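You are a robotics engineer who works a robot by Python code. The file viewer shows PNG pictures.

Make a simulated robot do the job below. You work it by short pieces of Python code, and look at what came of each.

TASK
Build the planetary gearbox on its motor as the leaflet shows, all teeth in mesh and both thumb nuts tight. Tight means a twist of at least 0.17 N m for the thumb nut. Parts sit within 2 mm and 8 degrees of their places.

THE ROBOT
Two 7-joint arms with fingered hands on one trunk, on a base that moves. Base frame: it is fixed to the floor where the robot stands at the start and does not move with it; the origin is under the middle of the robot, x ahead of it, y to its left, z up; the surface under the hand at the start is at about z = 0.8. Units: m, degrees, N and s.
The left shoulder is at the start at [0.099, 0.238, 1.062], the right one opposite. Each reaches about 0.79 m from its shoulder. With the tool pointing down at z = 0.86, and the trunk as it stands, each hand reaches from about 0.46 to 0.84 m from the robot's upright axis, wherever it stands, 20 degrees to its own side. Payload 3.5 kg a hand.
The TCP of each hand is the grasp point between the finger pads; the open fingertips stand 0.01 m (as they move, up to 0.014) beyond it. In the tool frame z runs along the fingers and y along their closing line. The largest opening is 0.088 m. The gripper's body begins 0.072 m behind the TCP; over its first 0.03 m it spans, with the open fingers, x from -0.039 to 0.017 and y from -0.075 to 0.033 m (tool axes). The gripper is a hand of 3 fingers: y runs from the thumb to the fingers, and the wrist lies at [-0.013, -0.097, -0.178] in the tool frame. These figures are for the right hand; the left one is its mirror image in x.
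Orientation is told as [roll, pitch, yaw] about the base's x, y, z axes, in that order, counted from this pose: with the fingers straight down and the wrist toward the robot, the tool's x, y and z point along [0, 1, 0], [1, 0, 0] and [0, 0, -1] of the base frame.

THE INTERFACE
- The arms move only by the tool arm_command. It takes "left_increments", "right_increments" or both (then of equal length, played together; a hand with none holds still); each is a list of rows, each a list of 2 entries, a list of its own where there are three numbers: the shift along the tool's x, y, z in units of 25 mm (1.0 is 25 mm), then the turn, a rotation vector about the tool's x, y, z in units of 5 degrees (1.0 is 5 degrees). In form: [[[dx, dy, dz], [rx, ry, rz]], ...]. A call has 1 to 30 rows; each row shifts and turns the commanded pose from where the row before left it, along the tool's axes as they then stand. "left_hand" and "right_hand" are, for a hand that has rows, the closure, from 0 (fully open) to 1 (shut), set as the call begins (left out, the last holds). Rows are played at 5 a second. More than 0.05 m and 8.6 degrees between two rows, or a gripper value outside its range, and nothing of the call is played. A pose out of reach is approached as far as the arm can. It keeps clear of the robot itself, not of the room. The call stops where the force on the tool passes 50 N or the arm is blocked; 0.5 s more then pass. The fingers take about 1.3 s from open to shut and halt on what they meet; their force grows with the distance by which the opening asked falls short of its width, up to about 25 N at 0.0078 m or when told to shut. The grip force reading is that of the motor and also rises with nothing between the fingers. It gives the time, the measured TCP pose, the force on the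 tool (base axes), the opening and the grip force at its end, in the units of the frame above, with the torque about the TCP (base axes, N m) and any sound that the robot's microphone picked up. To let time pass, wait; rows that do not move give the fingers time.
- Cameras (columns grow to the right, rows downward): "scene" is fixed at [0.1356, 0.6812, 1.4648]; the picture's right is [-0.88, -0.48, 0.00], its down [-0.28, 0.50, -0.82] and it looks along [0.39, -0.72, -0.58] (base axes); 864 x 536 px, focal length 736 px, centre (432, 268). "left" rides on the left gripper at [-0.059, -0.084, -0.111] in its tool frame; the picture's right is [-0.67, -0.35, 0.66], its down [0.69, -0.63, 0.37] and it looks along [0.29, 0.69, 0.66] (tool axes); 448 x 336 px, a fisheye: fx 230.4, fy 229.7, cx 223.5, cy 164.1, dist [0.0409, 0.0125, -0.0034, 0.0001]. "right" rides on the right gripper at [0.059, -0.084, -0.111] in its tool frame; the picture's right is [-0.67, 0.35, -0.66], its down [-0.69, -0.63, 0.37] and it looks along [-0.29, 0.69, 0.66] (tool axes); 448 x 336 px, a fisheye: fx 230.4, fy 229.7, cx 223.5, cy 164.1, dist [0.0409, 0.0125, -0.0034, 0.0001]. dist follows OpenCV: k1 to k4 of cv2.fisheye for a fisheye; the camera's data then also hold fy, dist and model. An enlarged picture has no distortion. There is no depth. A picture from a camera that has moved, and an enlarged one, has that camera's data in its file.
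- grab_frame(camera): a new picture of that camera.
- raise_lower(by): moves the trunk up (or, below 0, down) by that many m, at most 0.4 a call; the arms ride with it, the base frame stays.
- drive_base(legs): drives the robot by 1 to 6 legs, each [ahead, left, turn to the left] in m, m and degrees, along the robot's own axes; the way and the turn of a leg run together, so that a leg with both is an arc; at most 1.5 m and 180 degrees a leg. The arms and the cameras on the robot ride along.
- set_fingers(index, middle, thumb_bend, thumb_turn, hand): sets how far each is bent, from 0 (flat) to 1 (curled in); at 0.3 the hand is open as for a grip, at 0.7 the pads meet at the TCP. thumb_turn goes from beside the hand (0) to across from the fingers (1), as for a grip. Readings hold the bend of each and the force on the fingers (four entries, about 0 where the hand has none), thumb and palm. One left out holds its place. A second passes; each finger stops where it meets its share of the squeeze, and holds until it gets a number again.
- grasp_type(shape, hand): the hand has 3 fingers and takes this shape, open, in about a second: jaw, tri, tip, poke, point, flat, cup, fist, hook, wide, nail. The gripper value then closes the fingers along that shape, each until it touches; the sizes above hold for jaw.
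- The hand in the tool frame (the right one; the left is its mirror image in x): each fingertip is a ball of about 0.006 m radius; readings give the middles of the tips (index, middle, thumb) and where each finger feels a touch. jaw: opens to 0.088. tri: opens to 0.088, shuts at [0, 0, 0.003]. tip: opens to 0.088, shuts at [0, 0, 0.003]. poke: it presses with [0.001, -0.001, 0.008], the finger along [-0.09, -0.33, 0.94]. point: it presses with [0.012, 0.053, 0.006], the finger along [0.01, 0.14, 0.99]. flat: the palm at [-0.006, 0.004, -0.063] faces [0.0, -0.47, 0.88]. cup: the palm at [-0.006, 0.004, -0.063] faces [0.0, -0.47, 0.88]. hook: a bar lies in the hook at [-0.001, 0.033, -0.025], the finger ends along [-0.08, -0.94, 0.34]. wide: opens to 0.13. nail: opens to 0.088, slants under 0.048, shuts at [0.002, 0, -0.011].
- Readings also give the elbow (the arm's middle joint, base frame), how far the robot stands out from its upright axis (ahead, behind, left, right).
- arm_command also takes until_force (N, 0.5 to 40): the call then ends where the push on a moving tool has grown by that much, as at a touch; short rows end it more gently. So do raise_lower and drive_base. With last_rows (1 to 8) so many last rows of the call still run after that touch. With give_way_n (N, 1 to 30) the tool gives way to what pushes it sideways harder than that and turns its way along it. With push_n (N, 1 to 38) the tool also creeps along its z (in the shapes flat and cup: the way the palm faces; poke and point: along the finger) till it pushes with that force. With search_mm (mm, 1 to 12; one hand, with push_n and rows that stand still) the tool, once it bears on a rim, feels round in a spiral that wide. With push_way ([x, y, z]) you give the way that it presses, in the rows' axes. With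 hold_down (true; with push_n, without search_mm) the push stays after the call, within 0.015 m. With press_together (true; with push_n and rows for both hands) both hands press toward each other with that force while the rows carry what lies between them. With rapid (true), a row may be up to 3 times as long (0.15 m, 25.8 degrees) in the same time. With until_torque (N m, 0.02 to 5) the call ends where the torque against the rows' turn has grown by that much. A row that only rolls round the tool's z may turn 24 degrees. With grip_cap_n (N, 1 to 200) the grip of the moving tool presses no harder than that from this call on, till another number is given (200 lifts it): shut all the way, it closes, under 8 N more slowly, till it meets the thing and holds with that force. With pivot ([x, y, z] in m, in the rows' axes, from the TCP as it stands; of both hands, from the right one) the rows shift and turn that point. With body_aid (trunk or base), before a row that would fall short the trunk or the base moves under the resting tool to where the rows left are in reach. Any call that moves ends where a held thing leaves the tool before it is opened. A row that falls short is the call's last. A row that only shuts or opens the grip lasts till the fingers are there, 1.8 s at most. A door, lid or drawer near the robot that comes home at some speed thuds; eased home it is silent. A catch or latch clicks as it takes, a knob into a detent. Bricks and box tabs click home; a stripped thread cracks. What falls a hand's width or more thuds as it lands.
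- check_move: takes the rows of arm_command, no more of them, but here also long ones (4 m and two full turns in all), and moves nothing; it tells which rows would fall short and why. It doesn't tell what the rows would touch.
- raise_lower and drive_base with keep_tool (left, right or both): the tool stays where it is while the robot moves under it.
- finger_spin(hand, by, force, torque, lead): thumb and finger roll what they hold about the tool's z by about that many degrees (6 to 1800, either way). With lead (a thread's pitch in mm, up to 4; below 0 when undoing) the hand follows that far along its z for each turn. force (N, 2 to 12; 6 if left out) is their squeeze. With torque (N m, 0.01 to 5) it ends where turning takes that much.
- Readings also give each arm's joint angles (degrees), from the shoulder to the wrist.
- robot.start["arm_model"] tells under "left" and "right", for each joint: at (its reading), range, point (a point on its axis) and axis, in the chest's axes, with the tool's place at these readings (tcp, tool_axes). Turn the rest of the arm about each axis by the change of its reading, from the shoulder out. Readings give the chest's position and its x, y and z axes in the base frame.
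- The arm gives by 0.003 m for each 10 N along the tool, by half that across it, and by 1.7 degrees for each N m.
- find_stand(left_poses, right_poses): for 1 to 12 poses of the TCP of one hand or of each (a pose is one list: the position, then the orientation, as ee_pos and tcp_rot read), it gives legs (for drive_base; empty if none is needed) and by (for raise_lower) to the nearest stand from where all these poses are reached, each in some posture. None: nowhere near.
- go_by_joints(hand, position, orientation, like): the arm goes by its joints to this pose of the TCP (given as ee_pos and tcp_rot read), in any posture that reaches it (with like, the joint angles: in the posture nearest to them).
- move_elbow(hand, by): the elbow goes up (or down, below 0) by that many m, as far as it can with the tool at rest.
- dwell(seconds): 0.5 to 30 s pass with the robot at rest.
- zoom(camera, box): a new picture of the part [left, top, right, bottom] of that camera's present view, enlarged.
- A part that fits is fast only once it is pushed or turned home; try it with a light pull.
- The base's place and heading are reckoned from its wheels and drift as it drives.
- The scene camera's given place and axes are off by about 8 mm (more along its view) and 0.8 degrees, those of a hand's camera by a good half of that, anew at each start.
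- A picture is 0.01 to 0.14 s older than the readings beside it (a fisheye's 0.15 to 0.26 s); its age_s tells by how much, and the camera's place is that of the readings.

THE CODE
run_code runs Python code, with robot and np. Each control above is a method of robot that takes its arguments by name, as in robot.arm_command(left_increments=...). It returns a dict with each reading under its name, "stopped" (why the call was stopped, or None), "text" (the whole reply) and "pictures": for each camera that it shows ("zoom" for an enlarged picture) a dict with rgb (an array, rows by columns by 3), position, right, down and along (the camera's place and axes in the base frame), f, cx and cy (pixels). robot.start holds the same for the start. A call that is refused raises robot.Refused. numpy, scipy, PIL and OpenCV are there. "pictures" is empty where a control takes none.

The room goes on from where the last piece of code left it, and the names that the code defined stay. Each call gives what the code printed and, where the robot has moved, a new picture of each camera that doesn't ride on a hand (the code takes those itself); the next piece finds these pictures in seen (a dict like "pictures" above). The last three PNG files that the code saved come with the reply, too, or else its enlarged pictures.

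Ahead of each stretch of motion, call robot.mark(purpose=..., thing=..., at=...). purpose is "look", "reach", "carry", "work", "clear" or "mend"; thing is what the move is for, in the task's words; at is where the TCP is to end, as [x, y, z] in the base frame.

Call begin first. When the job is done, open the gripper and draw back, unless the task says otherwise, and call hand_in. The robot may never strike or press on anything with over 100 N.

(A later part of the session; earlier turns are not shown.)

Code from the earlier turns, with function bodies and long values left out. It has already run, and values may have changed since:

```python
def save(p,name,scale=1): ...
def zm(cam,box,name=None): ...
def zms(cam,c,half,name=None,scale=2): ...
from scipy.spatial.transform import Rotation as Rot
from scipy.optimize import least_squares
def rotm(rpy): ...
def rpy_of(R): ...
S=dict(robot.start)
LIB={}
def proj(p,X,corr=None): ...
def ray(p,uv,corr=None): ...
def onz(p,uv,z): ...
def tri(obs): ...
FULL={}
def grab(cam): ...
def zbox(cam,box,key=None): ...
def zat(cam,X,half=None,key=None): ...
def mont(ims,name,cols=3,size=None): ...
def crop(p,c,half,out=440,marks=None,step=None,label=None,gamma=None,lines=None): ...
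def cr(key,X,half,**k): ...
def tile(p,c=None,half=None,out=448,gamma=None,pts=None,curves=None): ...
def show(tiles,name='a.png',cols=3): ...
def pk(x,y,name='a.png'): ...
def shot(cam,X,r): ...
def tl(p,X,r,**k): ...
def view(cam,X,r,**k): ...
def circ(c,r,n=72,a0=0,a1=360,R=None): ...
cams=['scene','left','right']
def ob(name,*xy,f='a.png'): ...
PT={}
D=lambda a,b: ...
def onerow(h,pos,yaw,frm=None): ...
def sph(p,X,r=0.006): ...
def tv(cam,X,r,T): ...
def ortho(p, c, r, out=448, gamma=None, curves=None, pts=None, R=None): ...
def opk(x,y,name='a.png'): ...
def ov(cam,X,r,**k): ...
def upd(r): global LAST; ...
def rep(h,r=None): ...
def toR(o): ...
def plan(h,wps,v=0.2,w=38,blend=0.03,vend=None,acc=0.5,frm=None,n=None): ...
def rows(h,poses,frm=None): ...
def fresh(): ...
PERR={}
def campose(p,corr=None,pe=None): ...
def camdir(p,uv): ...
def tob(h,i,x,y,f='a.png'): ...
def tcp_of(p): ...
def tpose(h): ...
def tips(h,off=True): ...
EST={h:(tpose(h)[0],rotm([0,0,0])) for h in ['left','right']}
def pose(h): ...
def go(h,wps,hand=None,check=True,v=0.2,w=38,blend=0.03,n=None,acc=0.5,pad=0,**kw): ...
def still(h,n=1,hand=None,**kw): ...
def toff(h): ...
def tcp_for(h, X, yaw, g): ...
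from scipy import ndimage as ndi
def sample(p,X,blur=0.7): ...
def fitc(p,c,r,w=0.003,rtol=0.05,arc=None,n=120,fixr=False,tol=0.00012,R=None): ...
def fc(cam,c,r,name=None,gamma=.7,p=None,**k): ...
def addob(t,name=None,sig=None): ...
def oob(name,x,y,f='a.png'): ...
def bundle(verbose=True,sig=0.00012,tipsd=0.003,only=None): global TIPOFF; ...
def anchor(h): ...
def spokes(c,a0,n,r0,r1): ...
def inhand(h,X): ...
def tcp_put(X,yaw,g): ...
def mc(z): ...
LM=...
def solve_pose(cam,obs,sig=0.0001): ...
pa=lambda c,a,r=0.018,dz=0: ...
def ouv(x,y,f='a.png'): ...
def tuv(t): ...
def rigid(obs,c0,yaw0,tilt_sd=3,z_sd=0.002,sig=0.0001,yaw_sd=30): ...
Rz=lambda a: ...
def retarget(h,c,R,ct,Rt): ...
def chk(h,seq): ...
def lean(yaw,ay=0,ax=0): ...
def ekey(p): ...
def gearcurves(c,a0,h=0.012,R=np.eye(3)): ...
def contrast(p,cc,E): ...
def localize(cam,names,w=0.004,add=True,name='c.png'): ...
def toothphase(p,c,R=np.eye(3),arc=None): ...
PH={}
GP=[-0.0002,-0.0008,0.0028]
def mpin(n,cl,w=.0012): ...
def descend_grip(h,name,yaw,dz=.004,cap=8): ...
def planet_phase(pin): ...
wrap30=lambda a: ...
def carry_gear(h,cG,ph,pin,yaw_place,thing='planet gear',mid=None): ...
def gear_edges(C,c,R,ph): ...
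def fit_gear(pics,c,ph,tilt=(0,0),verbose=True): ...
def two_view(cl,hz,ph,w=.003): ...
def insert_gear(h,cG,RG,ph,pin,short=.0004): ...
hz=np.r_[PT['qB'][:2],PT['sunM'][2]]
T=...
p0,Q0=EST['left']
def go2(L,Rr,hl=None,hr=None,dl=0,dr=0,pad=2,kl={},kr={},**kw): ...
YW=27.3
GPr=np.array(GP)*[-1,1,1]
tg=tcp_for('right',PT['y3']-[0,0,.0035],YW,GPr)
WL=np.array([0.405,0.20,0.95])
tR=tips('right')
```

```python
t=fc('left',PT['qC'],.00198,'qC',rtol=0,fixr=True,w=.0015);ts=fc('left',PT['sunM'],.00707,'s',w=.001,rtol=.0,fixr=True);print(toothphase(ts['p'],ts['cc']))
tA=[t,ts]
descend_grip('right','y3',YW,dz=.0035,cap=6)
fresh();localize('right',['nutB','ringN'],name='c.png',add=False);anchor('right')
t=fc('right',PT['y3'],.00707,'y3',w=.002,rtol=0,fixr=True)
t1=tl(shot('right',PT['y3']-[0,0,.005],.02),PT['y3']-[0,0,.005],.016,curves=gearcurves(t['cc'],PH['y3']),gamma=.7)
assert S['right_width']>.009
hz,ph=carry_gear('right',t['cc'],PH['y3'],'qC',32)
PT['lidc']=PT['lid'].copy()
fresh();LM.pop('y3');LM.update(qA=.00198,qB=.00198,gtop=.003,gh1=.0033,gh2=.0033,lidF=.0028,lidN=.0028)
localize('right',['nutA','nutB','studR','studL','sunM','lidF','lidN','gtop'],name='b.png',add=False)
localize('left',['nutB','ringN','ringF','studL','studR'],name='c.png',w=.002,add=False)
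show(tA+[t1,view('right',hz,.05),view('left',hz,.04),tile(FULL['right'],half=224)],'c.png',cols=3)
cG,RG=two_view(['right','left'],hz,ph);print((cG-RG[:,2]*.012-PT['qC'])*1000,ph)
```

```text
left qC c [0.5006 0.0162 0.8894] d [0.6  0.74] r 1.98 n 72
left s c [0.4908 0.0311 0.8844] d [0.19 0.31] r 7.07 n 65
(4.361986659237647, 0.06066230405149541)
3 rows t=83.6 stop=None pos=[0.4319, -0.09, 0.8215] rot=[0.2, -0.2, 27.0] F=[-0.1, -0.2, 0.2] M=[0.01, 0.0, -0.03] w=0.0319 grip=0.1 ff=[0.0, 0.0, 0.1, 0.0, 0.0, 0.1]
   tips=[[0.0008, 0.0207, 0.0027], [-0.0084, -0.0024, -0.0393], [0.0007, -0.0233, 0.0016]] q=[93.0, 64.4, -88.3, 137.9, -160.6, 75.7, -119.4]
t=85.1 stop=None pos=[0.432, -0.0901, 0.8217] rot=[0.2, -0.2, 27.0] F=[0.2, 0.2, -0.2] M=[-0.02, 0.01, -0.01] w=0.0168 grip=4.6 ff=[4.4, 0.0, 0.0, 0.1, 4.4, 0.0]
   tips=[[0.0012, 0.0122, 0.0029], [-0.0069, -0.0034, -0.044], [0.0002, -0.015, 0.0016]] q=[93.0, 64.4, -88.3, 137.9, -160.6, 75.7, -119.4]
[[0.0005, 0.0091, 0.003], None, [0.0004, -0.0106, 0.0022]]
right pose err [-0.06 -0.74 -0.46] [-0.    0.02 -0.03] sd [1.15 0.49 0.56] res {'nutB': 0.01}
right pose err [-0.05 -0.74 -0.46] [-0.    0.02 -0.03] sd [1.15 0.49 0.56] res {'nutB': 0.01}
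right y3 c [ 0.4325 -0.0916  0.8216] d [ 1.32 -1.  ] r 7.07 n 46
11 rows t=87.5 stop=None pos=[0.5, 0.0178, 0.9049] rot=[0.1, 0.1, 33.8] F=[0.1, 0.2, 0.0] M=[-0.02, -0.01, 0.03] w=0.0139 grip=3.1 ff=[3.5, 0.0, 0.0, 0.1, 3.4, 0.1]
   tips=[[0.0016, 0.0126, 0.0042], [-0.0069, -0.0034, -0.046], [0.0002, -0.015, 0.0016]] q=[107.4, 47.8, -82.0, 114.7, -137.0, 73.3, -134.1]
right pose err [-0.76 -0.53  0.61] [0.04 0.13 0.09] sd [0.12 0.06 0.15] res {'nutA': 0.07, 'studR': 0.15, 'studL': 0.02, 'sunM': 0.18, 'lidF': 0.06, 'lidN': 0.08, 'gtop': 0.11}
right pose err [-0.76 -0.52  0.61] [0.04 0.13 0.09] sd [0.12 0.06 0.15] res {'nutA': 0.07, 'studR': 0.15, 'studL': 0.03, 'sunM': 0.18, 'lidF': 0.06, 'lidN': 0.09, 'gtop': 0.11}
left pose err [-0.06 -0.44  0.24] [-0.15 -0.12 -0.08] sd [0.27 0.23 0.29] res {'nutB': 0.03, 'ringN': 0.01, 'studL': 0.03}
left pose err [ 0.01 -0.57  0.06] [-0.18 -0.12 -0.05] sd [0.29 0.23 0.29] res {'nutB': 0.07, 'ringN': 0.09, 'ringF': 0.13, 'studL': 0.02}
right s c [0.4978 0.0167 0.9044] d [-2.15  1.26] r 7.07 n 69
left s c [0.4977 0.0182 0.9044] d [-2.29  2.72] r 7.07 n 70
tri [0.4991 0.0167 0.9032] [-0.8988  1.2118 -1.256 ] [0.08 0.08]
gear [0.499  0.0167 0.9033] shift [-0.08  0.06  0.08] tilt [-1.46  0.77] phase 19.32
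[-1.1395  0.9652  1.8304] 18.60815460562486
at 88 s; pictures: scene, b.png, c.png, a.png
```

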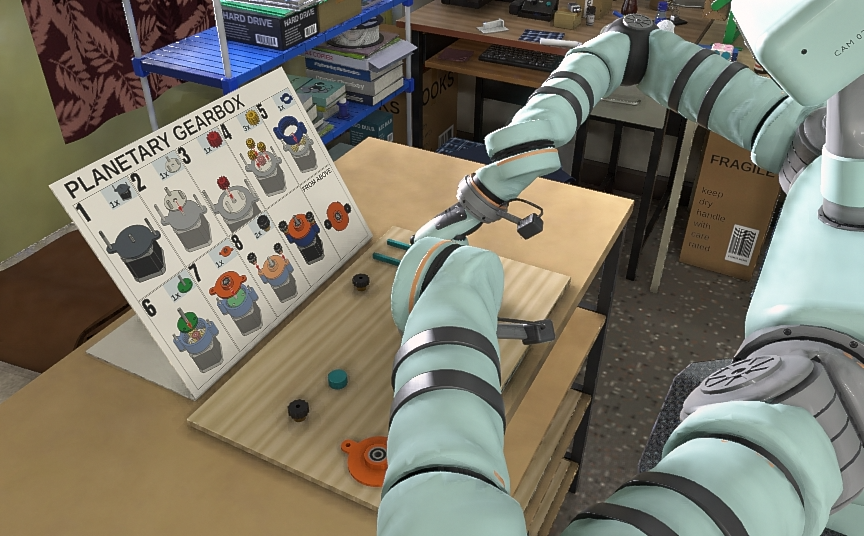

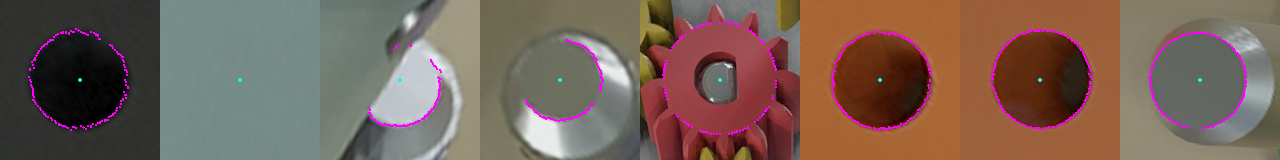

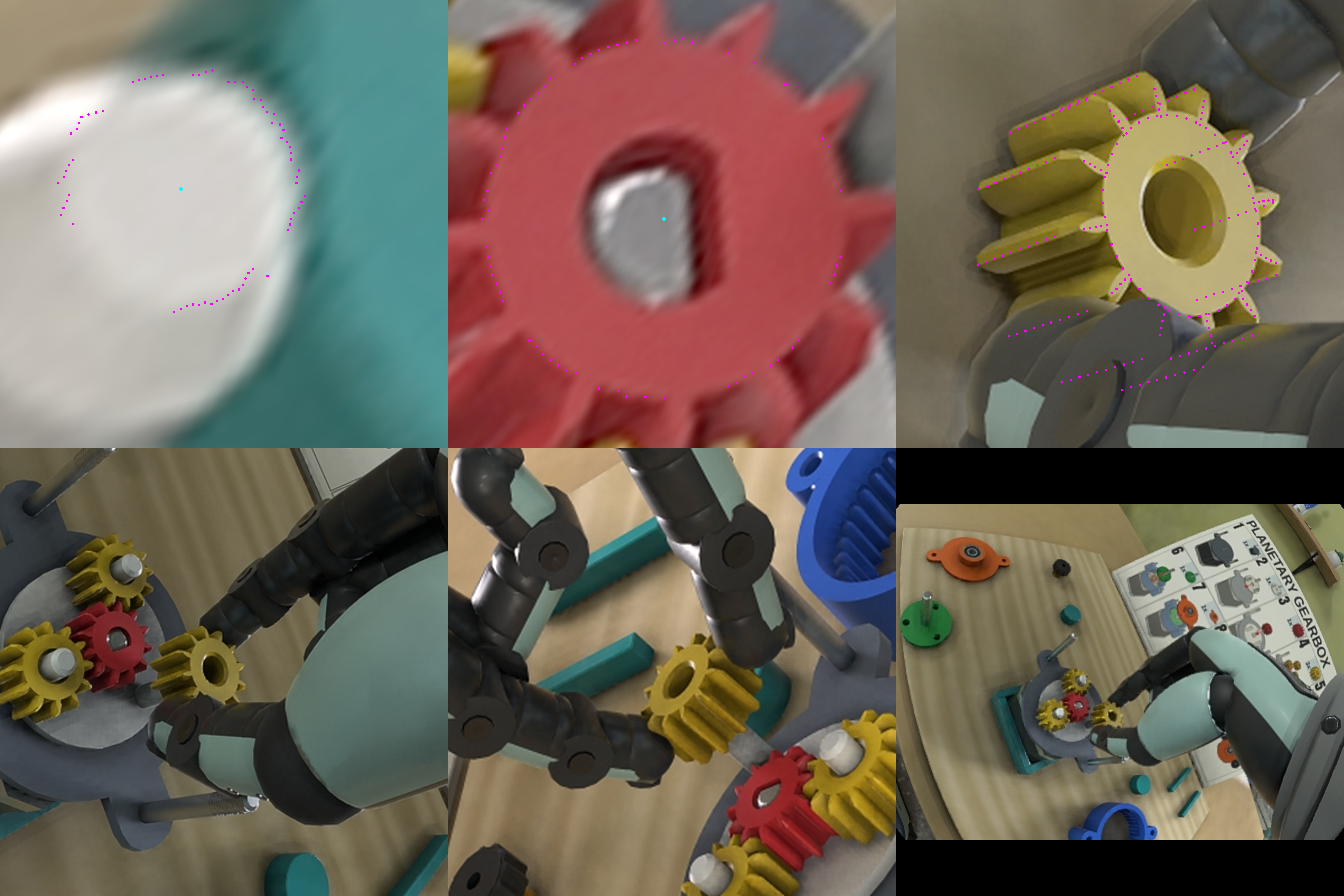

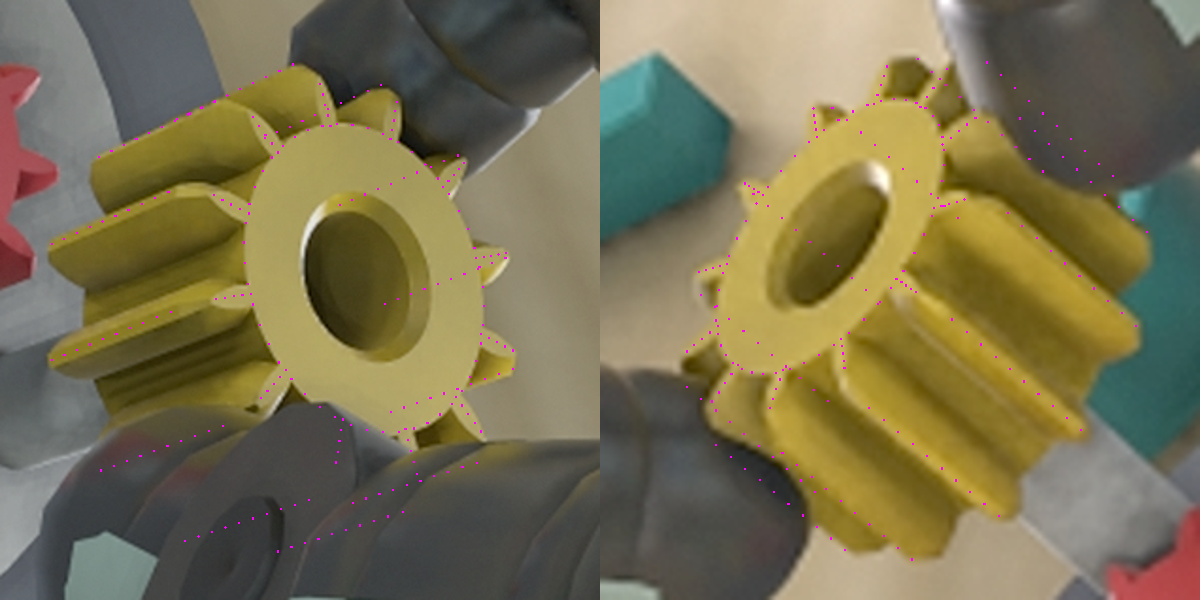

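```python
tA=fc('right',PT['qA'],.00198,'qA',rtol=0,fixr=True,w=.0012);tB=fc('right',PT['qB'],.00198,'qB',rtol=0,fixr=True,w=.0012);ts=fc('right',PT['sunM'],.00707,'s',w=.001,rtol=.0,fixr=True)
qC=tA['cc']+Rz(60)@(tB['cc']-tA['cc']);print(qC,np.linalg.norm(tA['cc']-tB['cc']),toothphase(ts['p'],ts['cc']))
hA=np.r_[tA['cc'][:2],PT['sunM'][2]];hB=np.r_[tB['cc'][:2],PT['sunM'][2]]
gA=fc('right',hA,.00707,'gA',w=.001,rtol=.0,fixr=True);gB=fc('right',hB,.00707,'gB',w=.001,rtol=.0,fixr=True)
print(toothphase(gA['p'],gA['cc']),toothphase(gB['p'],gB['cc']))
show([tA,tB,ts,gA,gB,tl(shot('left',qC,.01),qC-[0,0,.003],.01,curves=[circ(qC-[0,0,z],.003) for z in(.001,.005)])])
```

```text
right qA c [0.4991 0.0469 0.8894] d [0.03 0.4 ] r 1.98 n 49
right qB c [0.4729 0.03   0.8894] d [ 0.22 -0.33] r 1.98 n 102
right s c [0.4908 0.0307 0.8844] d [ 0.23 -0.08] r 7.07 n 51
[0.5006 0.0158 0.8894] 0.031157736308252495 (4.885440163553604, 0.09839703728325148)
right gA c [0.4988 0.047  0.8844] d [-0.32  0.09] r 7.07 n 59
right gB c [0.4729 0.0299 0.8844] d [-0.01 -0.06] r 7.07 n 54
(17.387384090978486, 0.02455203208125113) (16.523669547591176, 0.0566051906055306)
at 88 s; pictures: a.png
```

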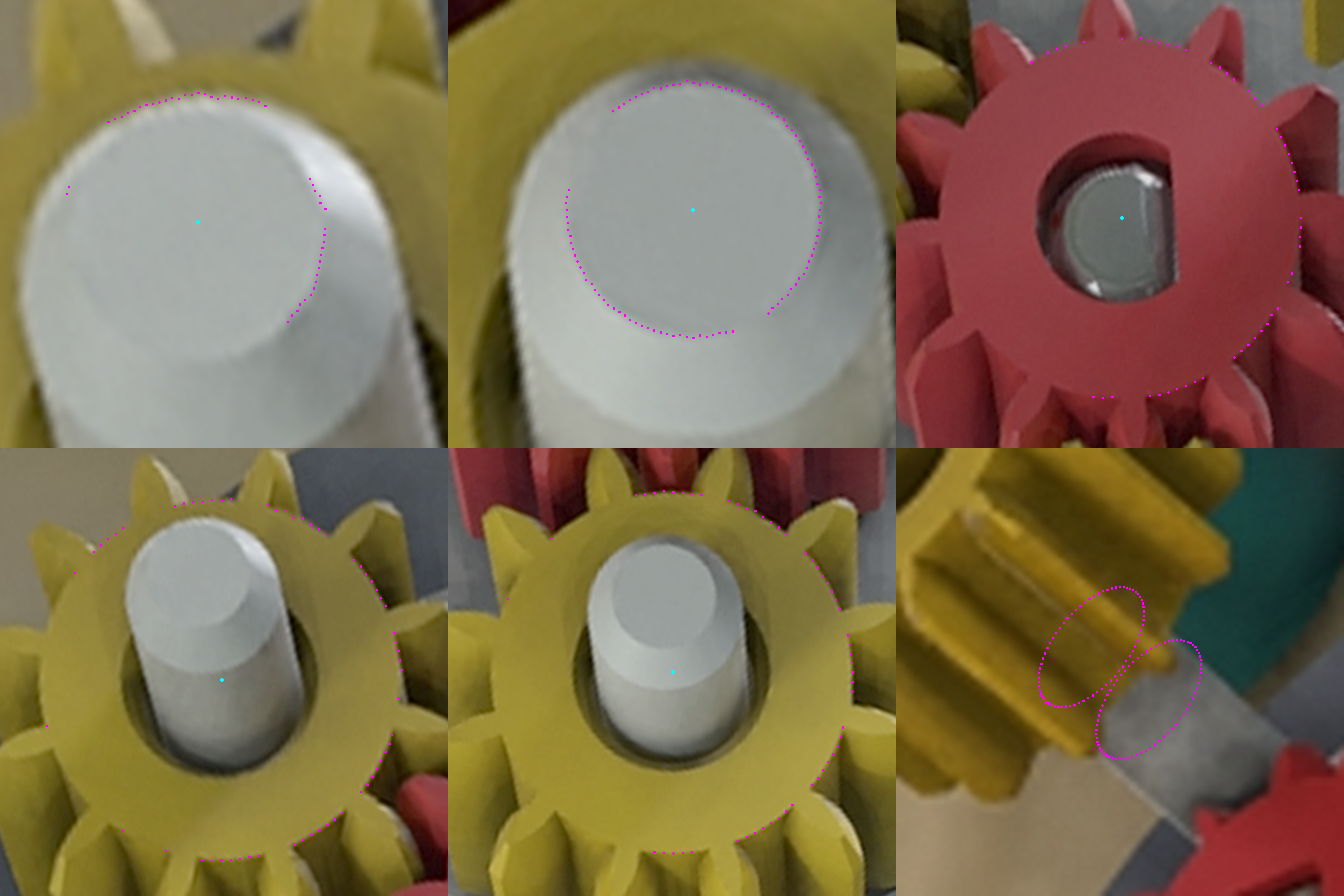

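```python
PT['qA']=tA['cc']-[.0001,0,0];PT['qB']=tB['cc'];PT['qC']=np.array([.50055,.0159,PT['qC'][2]]);PT['sunM']=ts['cc'];SUNPH=4.6;print(planet_phase('qC'))
insert_gear('right',cG,RG,ph,'qC')
fresh();localize('right',['nutA','studL','lidF','lidN','gtop'],name='b.png',add=False)
hz=np.r_[PT['qC'][:2],PT['sunM'][2]]
TL=fc('right',hz,.00707,'s',w=.002,rtol=.0,fixr=True)
show([TL,view('right',PT['sunM'],.035),view('left',PT['sunM'],.035)])
```

```text
17.04069306626249
10 rows t=90.0 stop=None pos=[0.5007, 0.0155, 0.8878] rot=[0.8, -1.2, 31.5] F=[-0.5, -0.3, -0.7] M=[-0.02, 0.03, -0.02] w=0.0118 grip=3.2 ff=[1.7, 0.1, 0.0, 0.1, 1.4, 0.0]
   tips=[[0.0008, 0.008, 0.0038], [-0.007, -0.0031, -0.0439], [-0.0007, -0.0123, 0.0021]] q=[105.1, 47.4, -83.1, 115.8, -142.3, 73.1, -129.1]
[0.02, 0.15, -0.28]
right pose err [-0.33 -0.68 -0.4 ] [0.12 0.03 0.01] sd [0.15 0.11 0.19] res {'nutA': 0.07, 'studL': 0.05, 'lidF': 0.06, 'lidN': 0.09, 'gtop': 0.12}
right pose err [-0.33 -0.68 -0.41] [0.12 0.03 0.01] sd [0.15 0.11 0.19] res {'nutA': 0.07, 'studL': 0.05, 'lidF': 0.06, 'lidN': 0.09, 'gtop': 0.12}
right s c [0.5009 0.016  0.8844] d [0.37 0.08] r 7.07 n 57
at 90 s; pictures: scene, b.png, a.png
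```

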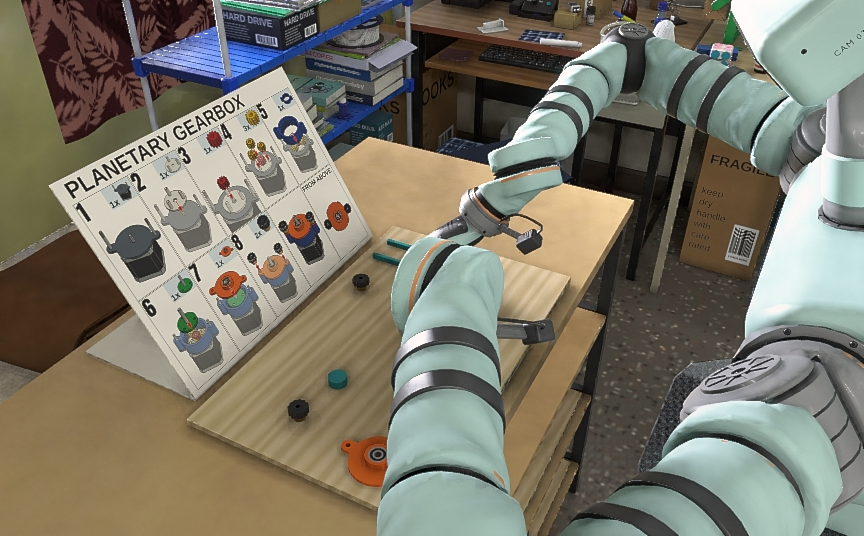

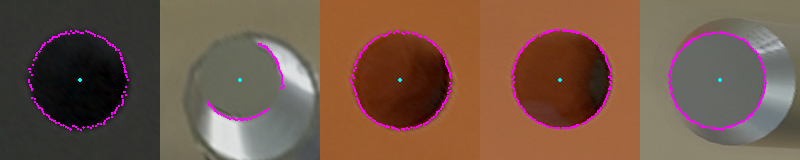

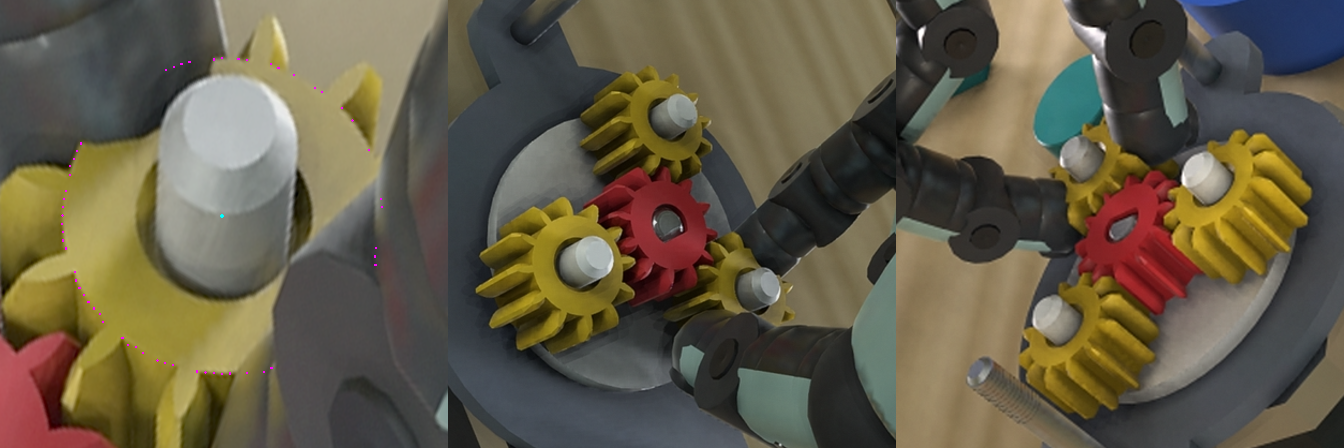

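```python
anchor('right');p0,Q0=EST['right']
tc=onz(LIB['full0right'],(130.5,191.5),0.8205);t=fc('left',tc,.0115,'teal',w=.004,rtol=.1);PT['teal']=t['cc'];print(t['cc'])
robot.mark(purpose='clear',thing='planet gear',at=[float(x) for x in p0+[0,0,.05]])
still('right',1,hand=0.64)
rc=(PT['ringN']+PT['ringF'])/2;ra=np.degrees(np.arctan2(*(PT['ringF']-PT['ringN'])[1::-1]));print(rc,ra)
YW=52
GJr=np.array([-0.001,0,0.003])
tg=tcp_for('right',rc-[0,0,.008],YW,GJr)
robot.mark(purpose='reach',thing='ring gear',at=[float(x) for x in tg])
go('right',[(p0+[0,0,.055],33),(tg+[0,0,.11],YW-3),(tg+[0,0,.04],YW)],v=0.18,blend=.04,hand=0.55)
upd(robot.grasp_type(shape='jaw',hand='right'));rep('right')
fresh();LM['teal']=t['rr']
localize('right',['ringN','ringF','studR','studL','nutB','teal'],name='b.png',add=False)
localize('left',['nutB','ringN','ringF','studL','studR','teal'],name='c.png',add=False,w=.002)
print(tpose('right')[0],EST['right'][0]);tR=tips('right');print(tR)
show([tv('right',rc,.06,tR),tv('left',rc,.06,tR),view('left',PT['sunM'],.035),ov('left',PT['sunM'],.032,gamma=.7),t,tile(FULL['right'],half=224)])
```

```text
left teal c [ 0.5803 -0.0777  0.8205] d [ 2.23 -2.37] r 11.53 n 77
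[ 0.5803 -0.0777  0.8205]
t=91.3 stop=None pos=[0.5006, 0.0155, 0.8878] rot=[0.8, -1.2, 31.5] F=[-0.2, 0.1, -0.6] M=[-0.01, 0.0, 0.02] w=0.0318 grip=0.0 ff=[0.0, 0.1, 0.0, 0.1, 0.0, 0.0]
   tips=[[0.0, 0.0209, 0.0035], [-0.0068, -0.0033, -0.0402], [0.0001, -0.0221, 0.0021]] q=[105.1, 47.3, -83.1, 115.8, -142.3, 73.1, -129.1]
[ 0.5178 -0.1024  0.833 ] -32.34558015481856
9 rows t=93.4 stop=None pos=[0.519, -0.1008, 0.8686] rot=[0.2, 0.0, 51.9] F=[-0.4, 0.2, 0.0] M=[-0.04, -0.02, 0.0] w=0.0389 grip=0.0 ff=[0.0, 0.0, 0.0, 0.1, 0.1, 0.0]
   tips=[[0.0001, 0.0248, 0.0025], [-0.0068, -0.0033, -0.0402], [0.0001, -0.0262, 0.0025]] q=[94.5, 68.3, -80.1, 115.6, -114.8, 51.6, -171.1]
t=94.3 stop=None pos=[0.5189, -0.1005, 0.8689] rot=[0.2, 0.0, 51.9] F=[0.5, -0.1, -1.0] M=[0.0, -0.01, 0.0] w=0.079 grip=0.0 ff=[0.0, 0.0, 0.0, 0.1, 0.1, 0.1]
   tips=[[0.0047, 0.0493, 0.002], [-0.0091, 0.0435, 0.0043], [-0.0003, -0.0497, 0.0012]] q=[94.6, 68.3, -80.0, 115.6, -114.9, 51.6, -171.1]
right pose err [ 0.55 -0.64  2.03] [-0.56 -0.15 -0.69] sd [0.18 0.2  0.27] res {'ringN': 0.17, 'studR': 0.12, 'teal': 0.31}
right pose err [ 0.54 -0.63  2.04] [-0.57 -0.15 -0.69] sd [0.18 0.21 0.28] res {'ringN': 0.17, 'studR': 0.12, 'teal': 0.32}
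left pose err [ 1.08 -0.18  0.56] [-0.18 -0.02 -0.02] sd [0.44 0.29 0.38] res {'ringN': 0.03, 'studL': 0.02, 'teal': 0.04}
left pose err [ 0.92 -0.14  0.35] [-0.2  -0.14 -0.01] sd [0.25 0.22 0.25] res {'nutB': 0.02, 'ringN': 0.11, 'ringF': 0.12, 'studL': 0.02, 'studR': 0.07, 'teal': 0.1}
[ 0.5187 -0.1027  0.8709] [ 0.5184 -0.1026  0.8706]
[[ 0.5446 -0.0606  0.866 ]
 [ 0.5518 -0.0738  0.8639]
 [ 0.4865 -0.1408  0.8674]]
at 95 s; pictures: scene, b.png, c.png, a.png
```

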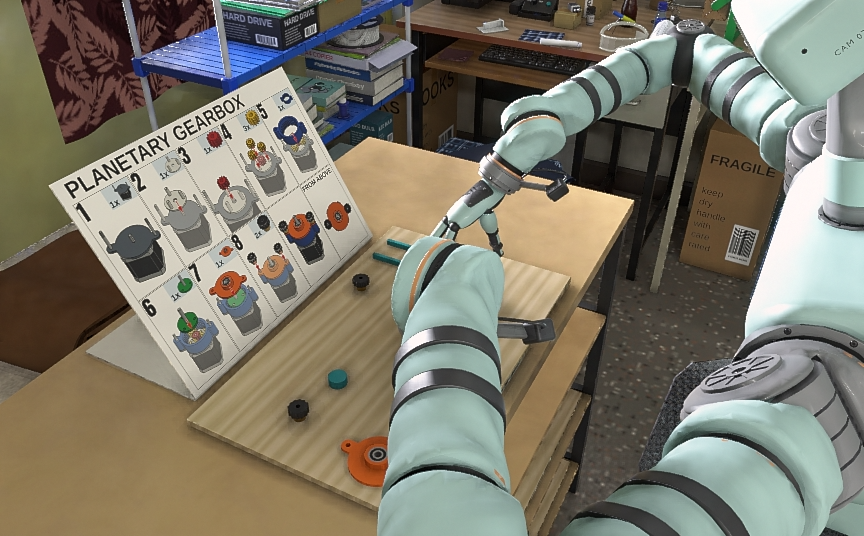

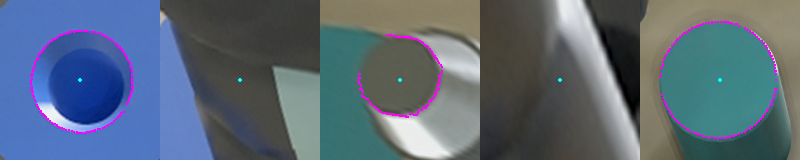

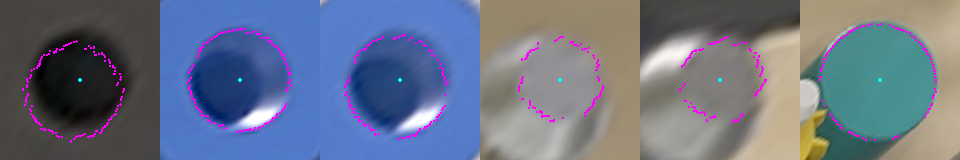

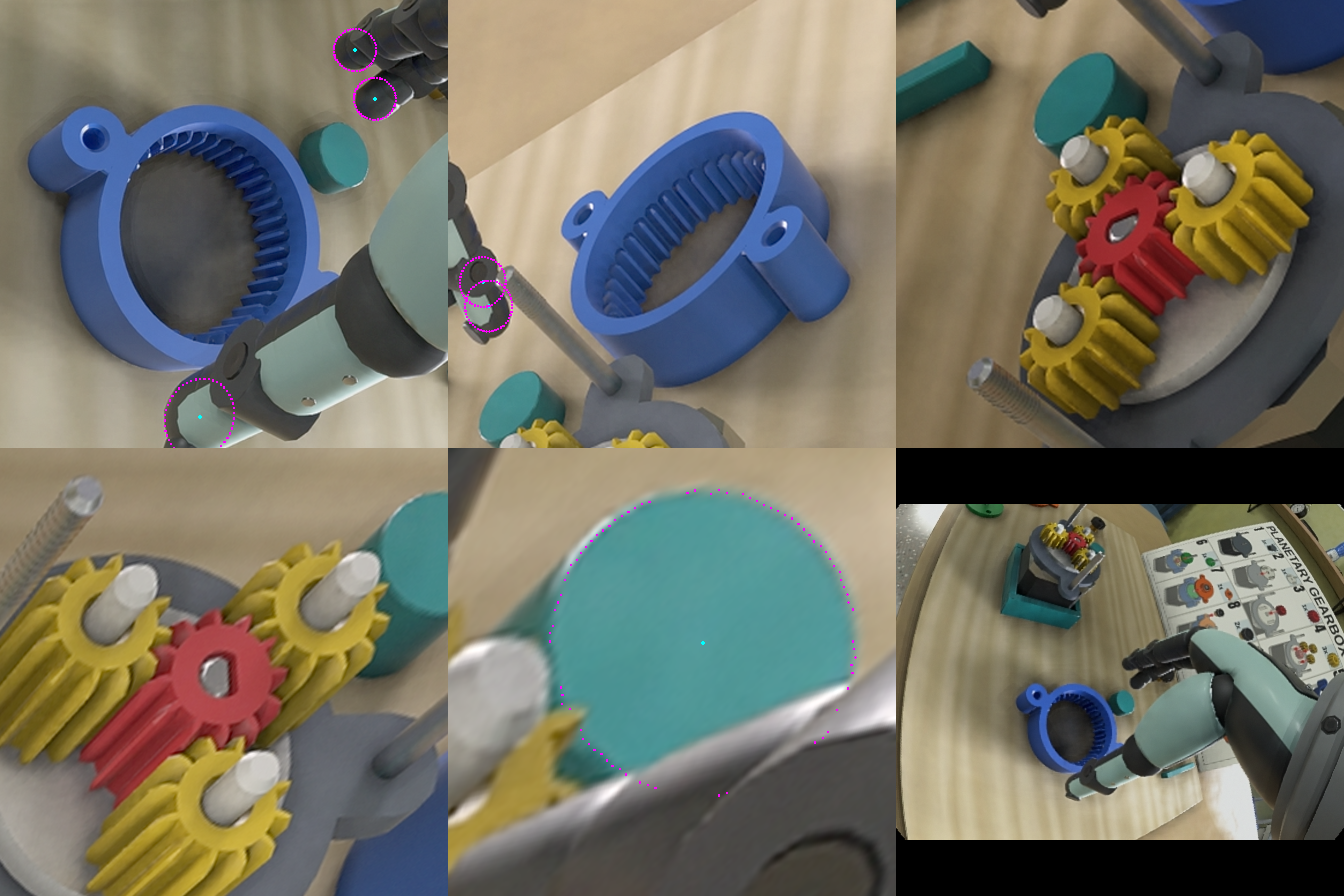

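```python
ta=fc('right',tc,.0115,'teal',w=.004,rtol=.1,p=LIB['0r_ring']);tb=fc('left',PT['teal'],.0115,'teal',w=.003,rtol=.1)
localize('left',['ringN','ringF','studL','studR'],name='c.png',add=False,w=.002)
X,e=tri([tuv(ta),tuv(tb)]);print(X,e);PT['teal']=X;LM['teal']=fc('right',X,.0115,'teal',w=.001,rtol=.03,p=LIB['0r_ring'])['rr']
PERR.pop(ekey(FULL['right']),None)
localize('right',['ringN','ringF','studR','nutB','teal'],name='b.png',add=False)
anchor('right');print(EST['right'][0]);YW=48
tg=tcp_for('right',rc-[0,0,.008],YW,GJr)
go('right',[(tg+[0,0,.025],YW),(tg,YW)],v=0.08,blend=.01,hand=0.03,pad=1)
still('right',1,hand=1.0,grip_cap_n=14);print(S['right_touch'])
fresh();localize('right',['studR','nutB','teal'],name='b.png',add=False);tR=tips('right')
T=[fc('right',PT['ringN'],.0037,'rN',rtol=.02),fc('left',PT['ringN'],.0037,'rN',rtol=.02),fc('left',PT['ringF'],.0037,'rF',rtol=.02),fc('right',rc,.0286,'rin',rtol=.02),tv('right',rc,.06,tR),tv('left',rc,.06,tR)]
show(T)
```

```text
right teal c [ 0.5796 -0.0764  0.8205] d [ 1.55 -1.08] r 11.775 n 104
left teal c [ 0.5801 -0.0775  0.8205] d [-0.19  0.2 ] r 11.672 n 88
left pose err [0.34 0.69 3.38] [ 0.14 -0.07 -0.06] sd [0.59 0.35 0.52] res {'ringN': 0.12, 'ringF': 0.06, 'studL': 0.06}
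left pose err [0.53 0.69 3.45] [ 0.12  0.01 -0.05] sd [0.52 0.35 0.44] res {'ringN': 0.21, 'ringF': 0.05, 'studL': 0.07, 'studR': 0.18}
[ 0.5791 -0.0763  0.8215] [6.175135214195485e-05, 6.17513521420531e-05]
right teal c [ 0.5792 -0.0763  0.8215] d [0.06 0.02] r 11.749 n 105
right pose err [ 1.24 -0.29  1.34] [ 0.04 -0.17 -0.01] sd [0.14 0.12 0.16] res {'ringN': 0.12, 'studR': 0.06, 'teal': 0.11}
right pose err [ 1.24 -0.3   1.35] [ 0.04 -0.17 -0.01] sd [0.14 0.12 0.16] res {'ringN': 0.12, 'studR': 0.06, 'teal': 0.11}
[ 0.5194 -0.1024  0.8703]
5 rows t=95.8 stop=None pos=[0.5168, -0.101, 0.8305] rot=[0.2, -0.1, 47.9] F=[0.0, -0.1, 1.0] M=[0.02, 0.0, -0.03] w=0.085 grip=0.1 ff=[0.0, 0.1, 0.1, 0.0, 0.0, 0.0]
   tips=[[0.0052, 0.0468, 0.0034], [-0.0085, 0.0495, 0.0041], [-0.0011, -0.0479, 0.0011]] q=[90.1, 66.3, -81.6, 116.2, -125.8, 50.1, -160.8]
t=96.9 stop=None pos=[0.5167, -0.1011, 0.8306] rot=[0.2, -0.1, 47.9] F=[0.2, 0.3, -0.3] M=[0.04, 0.0, 0.02] w=0.0758 grip=0.0 ff=[0.0, 0.0, 0.0, 0.0, 0.0, 0.0]
   tips=[[0.0043, 0.0451, 0.0037], [-0.0089, 0.036, 0.0033], [0.0002, -0.0473, 0.0016]] q=[90.1, 66.3, -81.6, 116.2, -125.7, 50.1, -160.8]
[[0.0006, 0.0079, 0.0034], None, [0.0007, -0.0102, 0.002]]
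no landmarks
right rN c [ 0.48  -0.082  0.833] d [-3.19 -1.53] r 3.476 n 70
left rN c [ 0.4815 -0.0821  0.833 ] d [-1.6  -1.67] r 3.613 n 100
left rF c [ 0.5505 -0.1255  0.833 ] d [-2.   -1.09] r 3.62 n 105
right rin c [ 0.5139 -0.1038  0.833 ] d [-3.89 -1.37] r 28.357 n 70
at 97 s; pictures: scene, c.png, b.png, a.png
```

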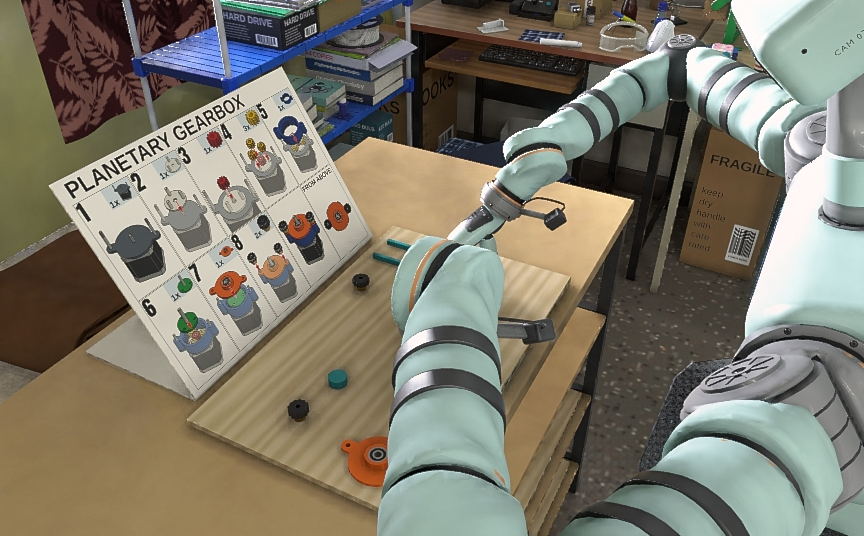

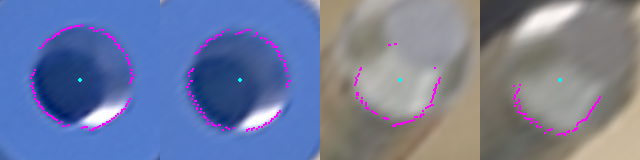

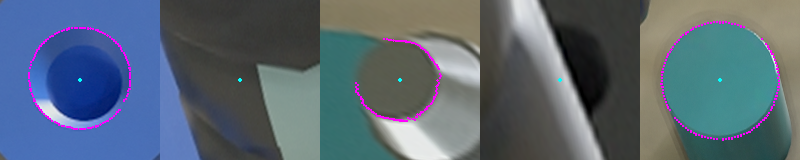

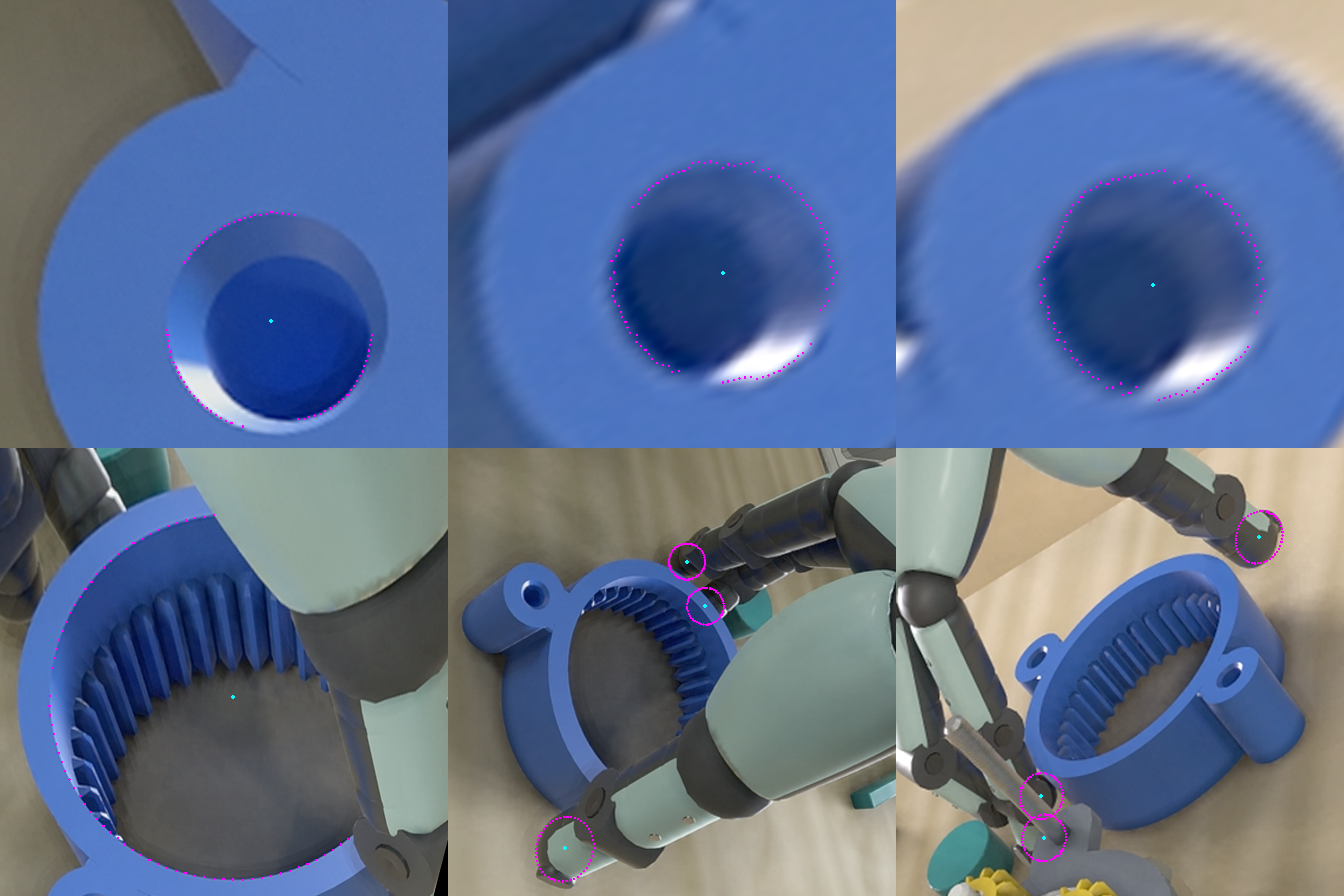

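```python
S.pop('right_touch',None)
still('right',3,hand=1.0,grip_cap_n=14);print(S.get('right_touch'),S['right_bend'])
fresh();tR=tips('right')
show([tv('right',rc,.06,tR),tv('left',rc,.06,tR)])
```

```text
t=98.3 stop=None pos=[0.5167, -0.1016, 0.8313] rot=[0.2, -0.1, 47.9] F=[-0.8, -0.1, 1.4] M=[0.01, -0.02, 0.01] w=0.0693 grip=13.5 ff=[1.3, 6.9, 0.0, 0.0, 9.1, 0.0]
   tips=[[0.0056, 0.0359, 0.0065], [-0.0101, 0.0286, 0.0043], [0.0011, -0.0378, 0.0039]] q=[90.2, 66.3, -81.5, 116.3, -125.7, 50.2, -160.8]
[[0.005, 0.0314, -0.0008], [-0.0069, 0.028, 0.0093], [0.0013, -0.0375, -0.0041]] [0.4, 0.49, 0.36, 0.98]
at 98 s; pictures: scene, a.png
```

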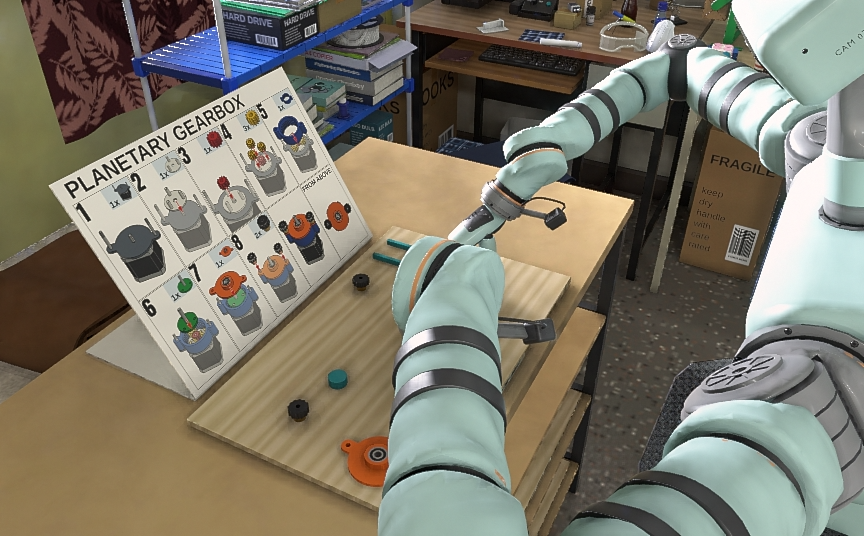

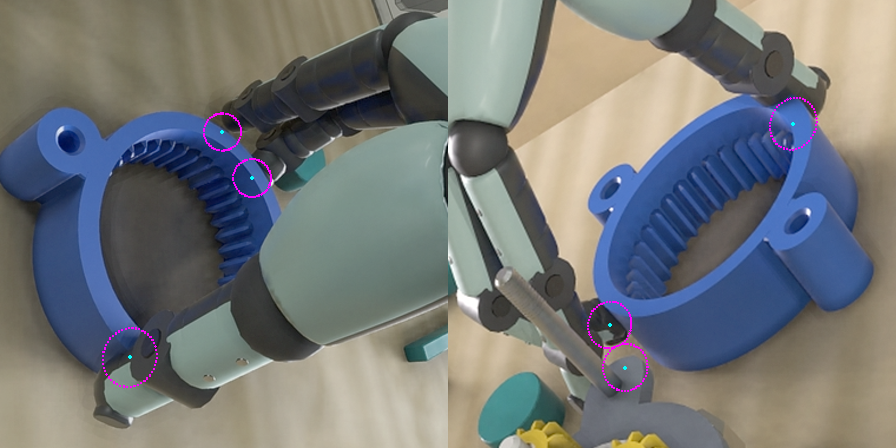

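```python
def fit_model(pics,model,c,R,wins=(.003,.0012,.0005,.0003),free_r=False,prior=None,verbose=True,minc=5):
    """model: list of (centre in part, radius, arc or None). Edge fit of a rigid part in one or more pictures."""
    c=np.array(c,float);rad=np.array([m[1] for m in model]);c00=c.copy();R00=R.copy()
    for w in wins:
        data=[]
        for ip,p in enumerate(pics):
            C,Rc=campose(p)
            for im,(m,_,arc) in enumerate(model):
                r=rad[im];n=int(np.clip(r/.00015,40,160));a=np.radians(np.linspace(*(arc or (0,360)),n,endpoint=False));u=np.c_[np.cos(a),np.sin(a),0*a]
                ww=min(w,r*.6);st=min(ww/10,.00008);rho=np.arange(-ww,ww+1e-9,st)
                L=np.array(m)+(r+rho)[None,:,None]*u[:,None,:];X=c+L@R.T;I,ok=sample(p,X)
                px=np.linalg.norm(c-C)/p['f'];sg=max(1.,px*.6/st)
                g=np.linalg.norm(ndi.gaussian_filter1d(I,sg,axis=1,order=1,mode='nearest'),axis=-1)*px/st*3
                gw=g*np.exp(-.5*(rho/ww)**2);k=gw.argmax(1);s=g[np.arange(n),k];good=ok.all(1)&(k>0)&(k<len(rho)-1)&(s>minc)
                if good.sum()<5: continue
                E=X[np.arange(n),k][good];d=E-C;d/=np.linalg.norm(d,axis=1)[:,None];data.append((ip,im,C,d,E))
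        def unp(x): return c+x[:3],Rot.from_rotvec(x[3:6]).as_matrix()@R,(rad+x[6:] if free_r else rad)
        def res(x,split=False):
            cc,RR,rr=unp(x);out=[]
            for ip,im,C,d,E in data:
                m=cc+RR@np.array(model[im][0]);nz=RR[:,2];Y=C+d*(((m-C)@nz)/(d@nz))[:,None];out.append((np.linalg.norm(Y-m,axis=1)-rr[im])/.0001)
            if split: return out
            pr=prior or (.004,.004,.003,.1,.1,.1)
            return np.r_[np.concatenate(out),np.r_[cc-c00,Rot.from_matrix(RR@R00.T).as_rotvec()]/pr*3,x[6:]/.001]
        s=least_squares(res,np.zeros(6+(len(model) if free_r else 0)),x_scale=.001,loss='cauchy',f_scale=max(1.,w/.0001/5));rs=res(s.x,True);c,R,rad=unp(s.x)
    if verbose:
        e=Rot.from_matrix(R).as_euler('xyz',degrees=True);Rt=R@Rz(-e[2])
        print('fit c',np.round(c,5),'tilt',np.round(np.degrees(Rot.from_matrix(Rt).as_rotvec()[:2]),2),'yaw',round(e[2],2),'inl',[(ip,im,int((abs(r)<1.5).sum())) for (ip,im,*_),r in zip(data,rs)],np.round(rad*1000,2) if free_r else '')
    inl=[np.concatenate([d[4][abs(r)<1.5] for d,r in zip(data,rs) if d[0]==ip] or [np.zeros((0,3))]) for ip in range(len(pics))]
    return c,R,inl,rad
HS=np.linalg.norm(PT['studL']-PT['studR'])/2;print(HS,np.linalg.norm(PT['ringN']-PT['ringF'])/2)
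RING=[([0,0,0],.0286,None),([0,0,0],.0337,None),([HS,0,0],.0037,None),([-HS,0,0],.0037,None),([HS,0,0],.008,(-90,90)),([-HS,0,0],.008,(90,270))]
p=LIB['0r_ring'];c_,R_,inl,rad=fit_model([p,LIB['0l_ring'],LIB['0s_ring']],RING,rc,Rz(ra),wins=(.0008,.0005,.0003),free_r=True,prior=(.001,.001,.0003,.003,.003,.1))
RING=[(m[0],r,m[2]) for m,r in zip(RING,rad)]
pR=shot('right',rc,.06);cR,RRg,inl,_=fit_model([pR],RING,rc+[-.003,-.002,0],Rz(ra))
def mcurves(model,c,R): return [circ(c+R@np.array(m),r,int(np.clip(r/.0004,16,90)),*(arc or (0,360)),R=R) for m,r,arc in model]
show([tl(pR,cR,.055,out=660,curves=[inl[0]],gamma=.7),tl(shot('left',rc,.06),cR,.055,out=660,curves=mcurves(RING,cR,RRg),gamma=.7)],cols=2)
print(tpose('right')[0],EST['right'][0],[k for k in PERR if k[0]=='left'][-4:],FULL['left']['position'])
```

```text
0.04089819889587826 0.041048839129321245
fit c [ 0.5178 -0.1024  0.833 ] tilt [-0.    0.01] yaw -32.3 inl [(0, 0, 160), (0, 1, 146), (0, 2, 38), (0, 3, 40), (0, 4, 52), (0, 5, 53), (1, 0, 160), (1, 1, 143), (1, 2, 40), (1, 3, 40), (1, 4, 52), (1, 5, 53), (2, 0, 112), (2, 1, 110), (2, 2, 15), (2, 3, 39), (2, 4, 13), (2, 5, 53)] [28.67 33.81  3.6   3.64  7.94  8.  ]
fit c [ 0.515  -0.1058  0.8324] tilt [ 1.21 -2.67] yaw -36.07 inl [(0, 0, 64), (0, 1, 79), (0, 3, 13), (0, 4, 22), (0, 5, 29)] 
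[ 0.5169 -0.1024  0.8307] [ 0.5184 -0.1026  0.8306] [('left', np.float64(0.4135), np.float64(0.1111), np.float64(0.9967)), ('left', np.float64(0.3033), np.float64(0.2239), np.float64(1.0598)), ('left', np.float64(0.3039), np.float64(0.2239), np.float64(1.0605)), ('left', np.float64(0.3032), np.float64(0.223), np.float64(1.0601))] [0.303  0.223  1.0602]
at 98 s; pictures: a.png
```

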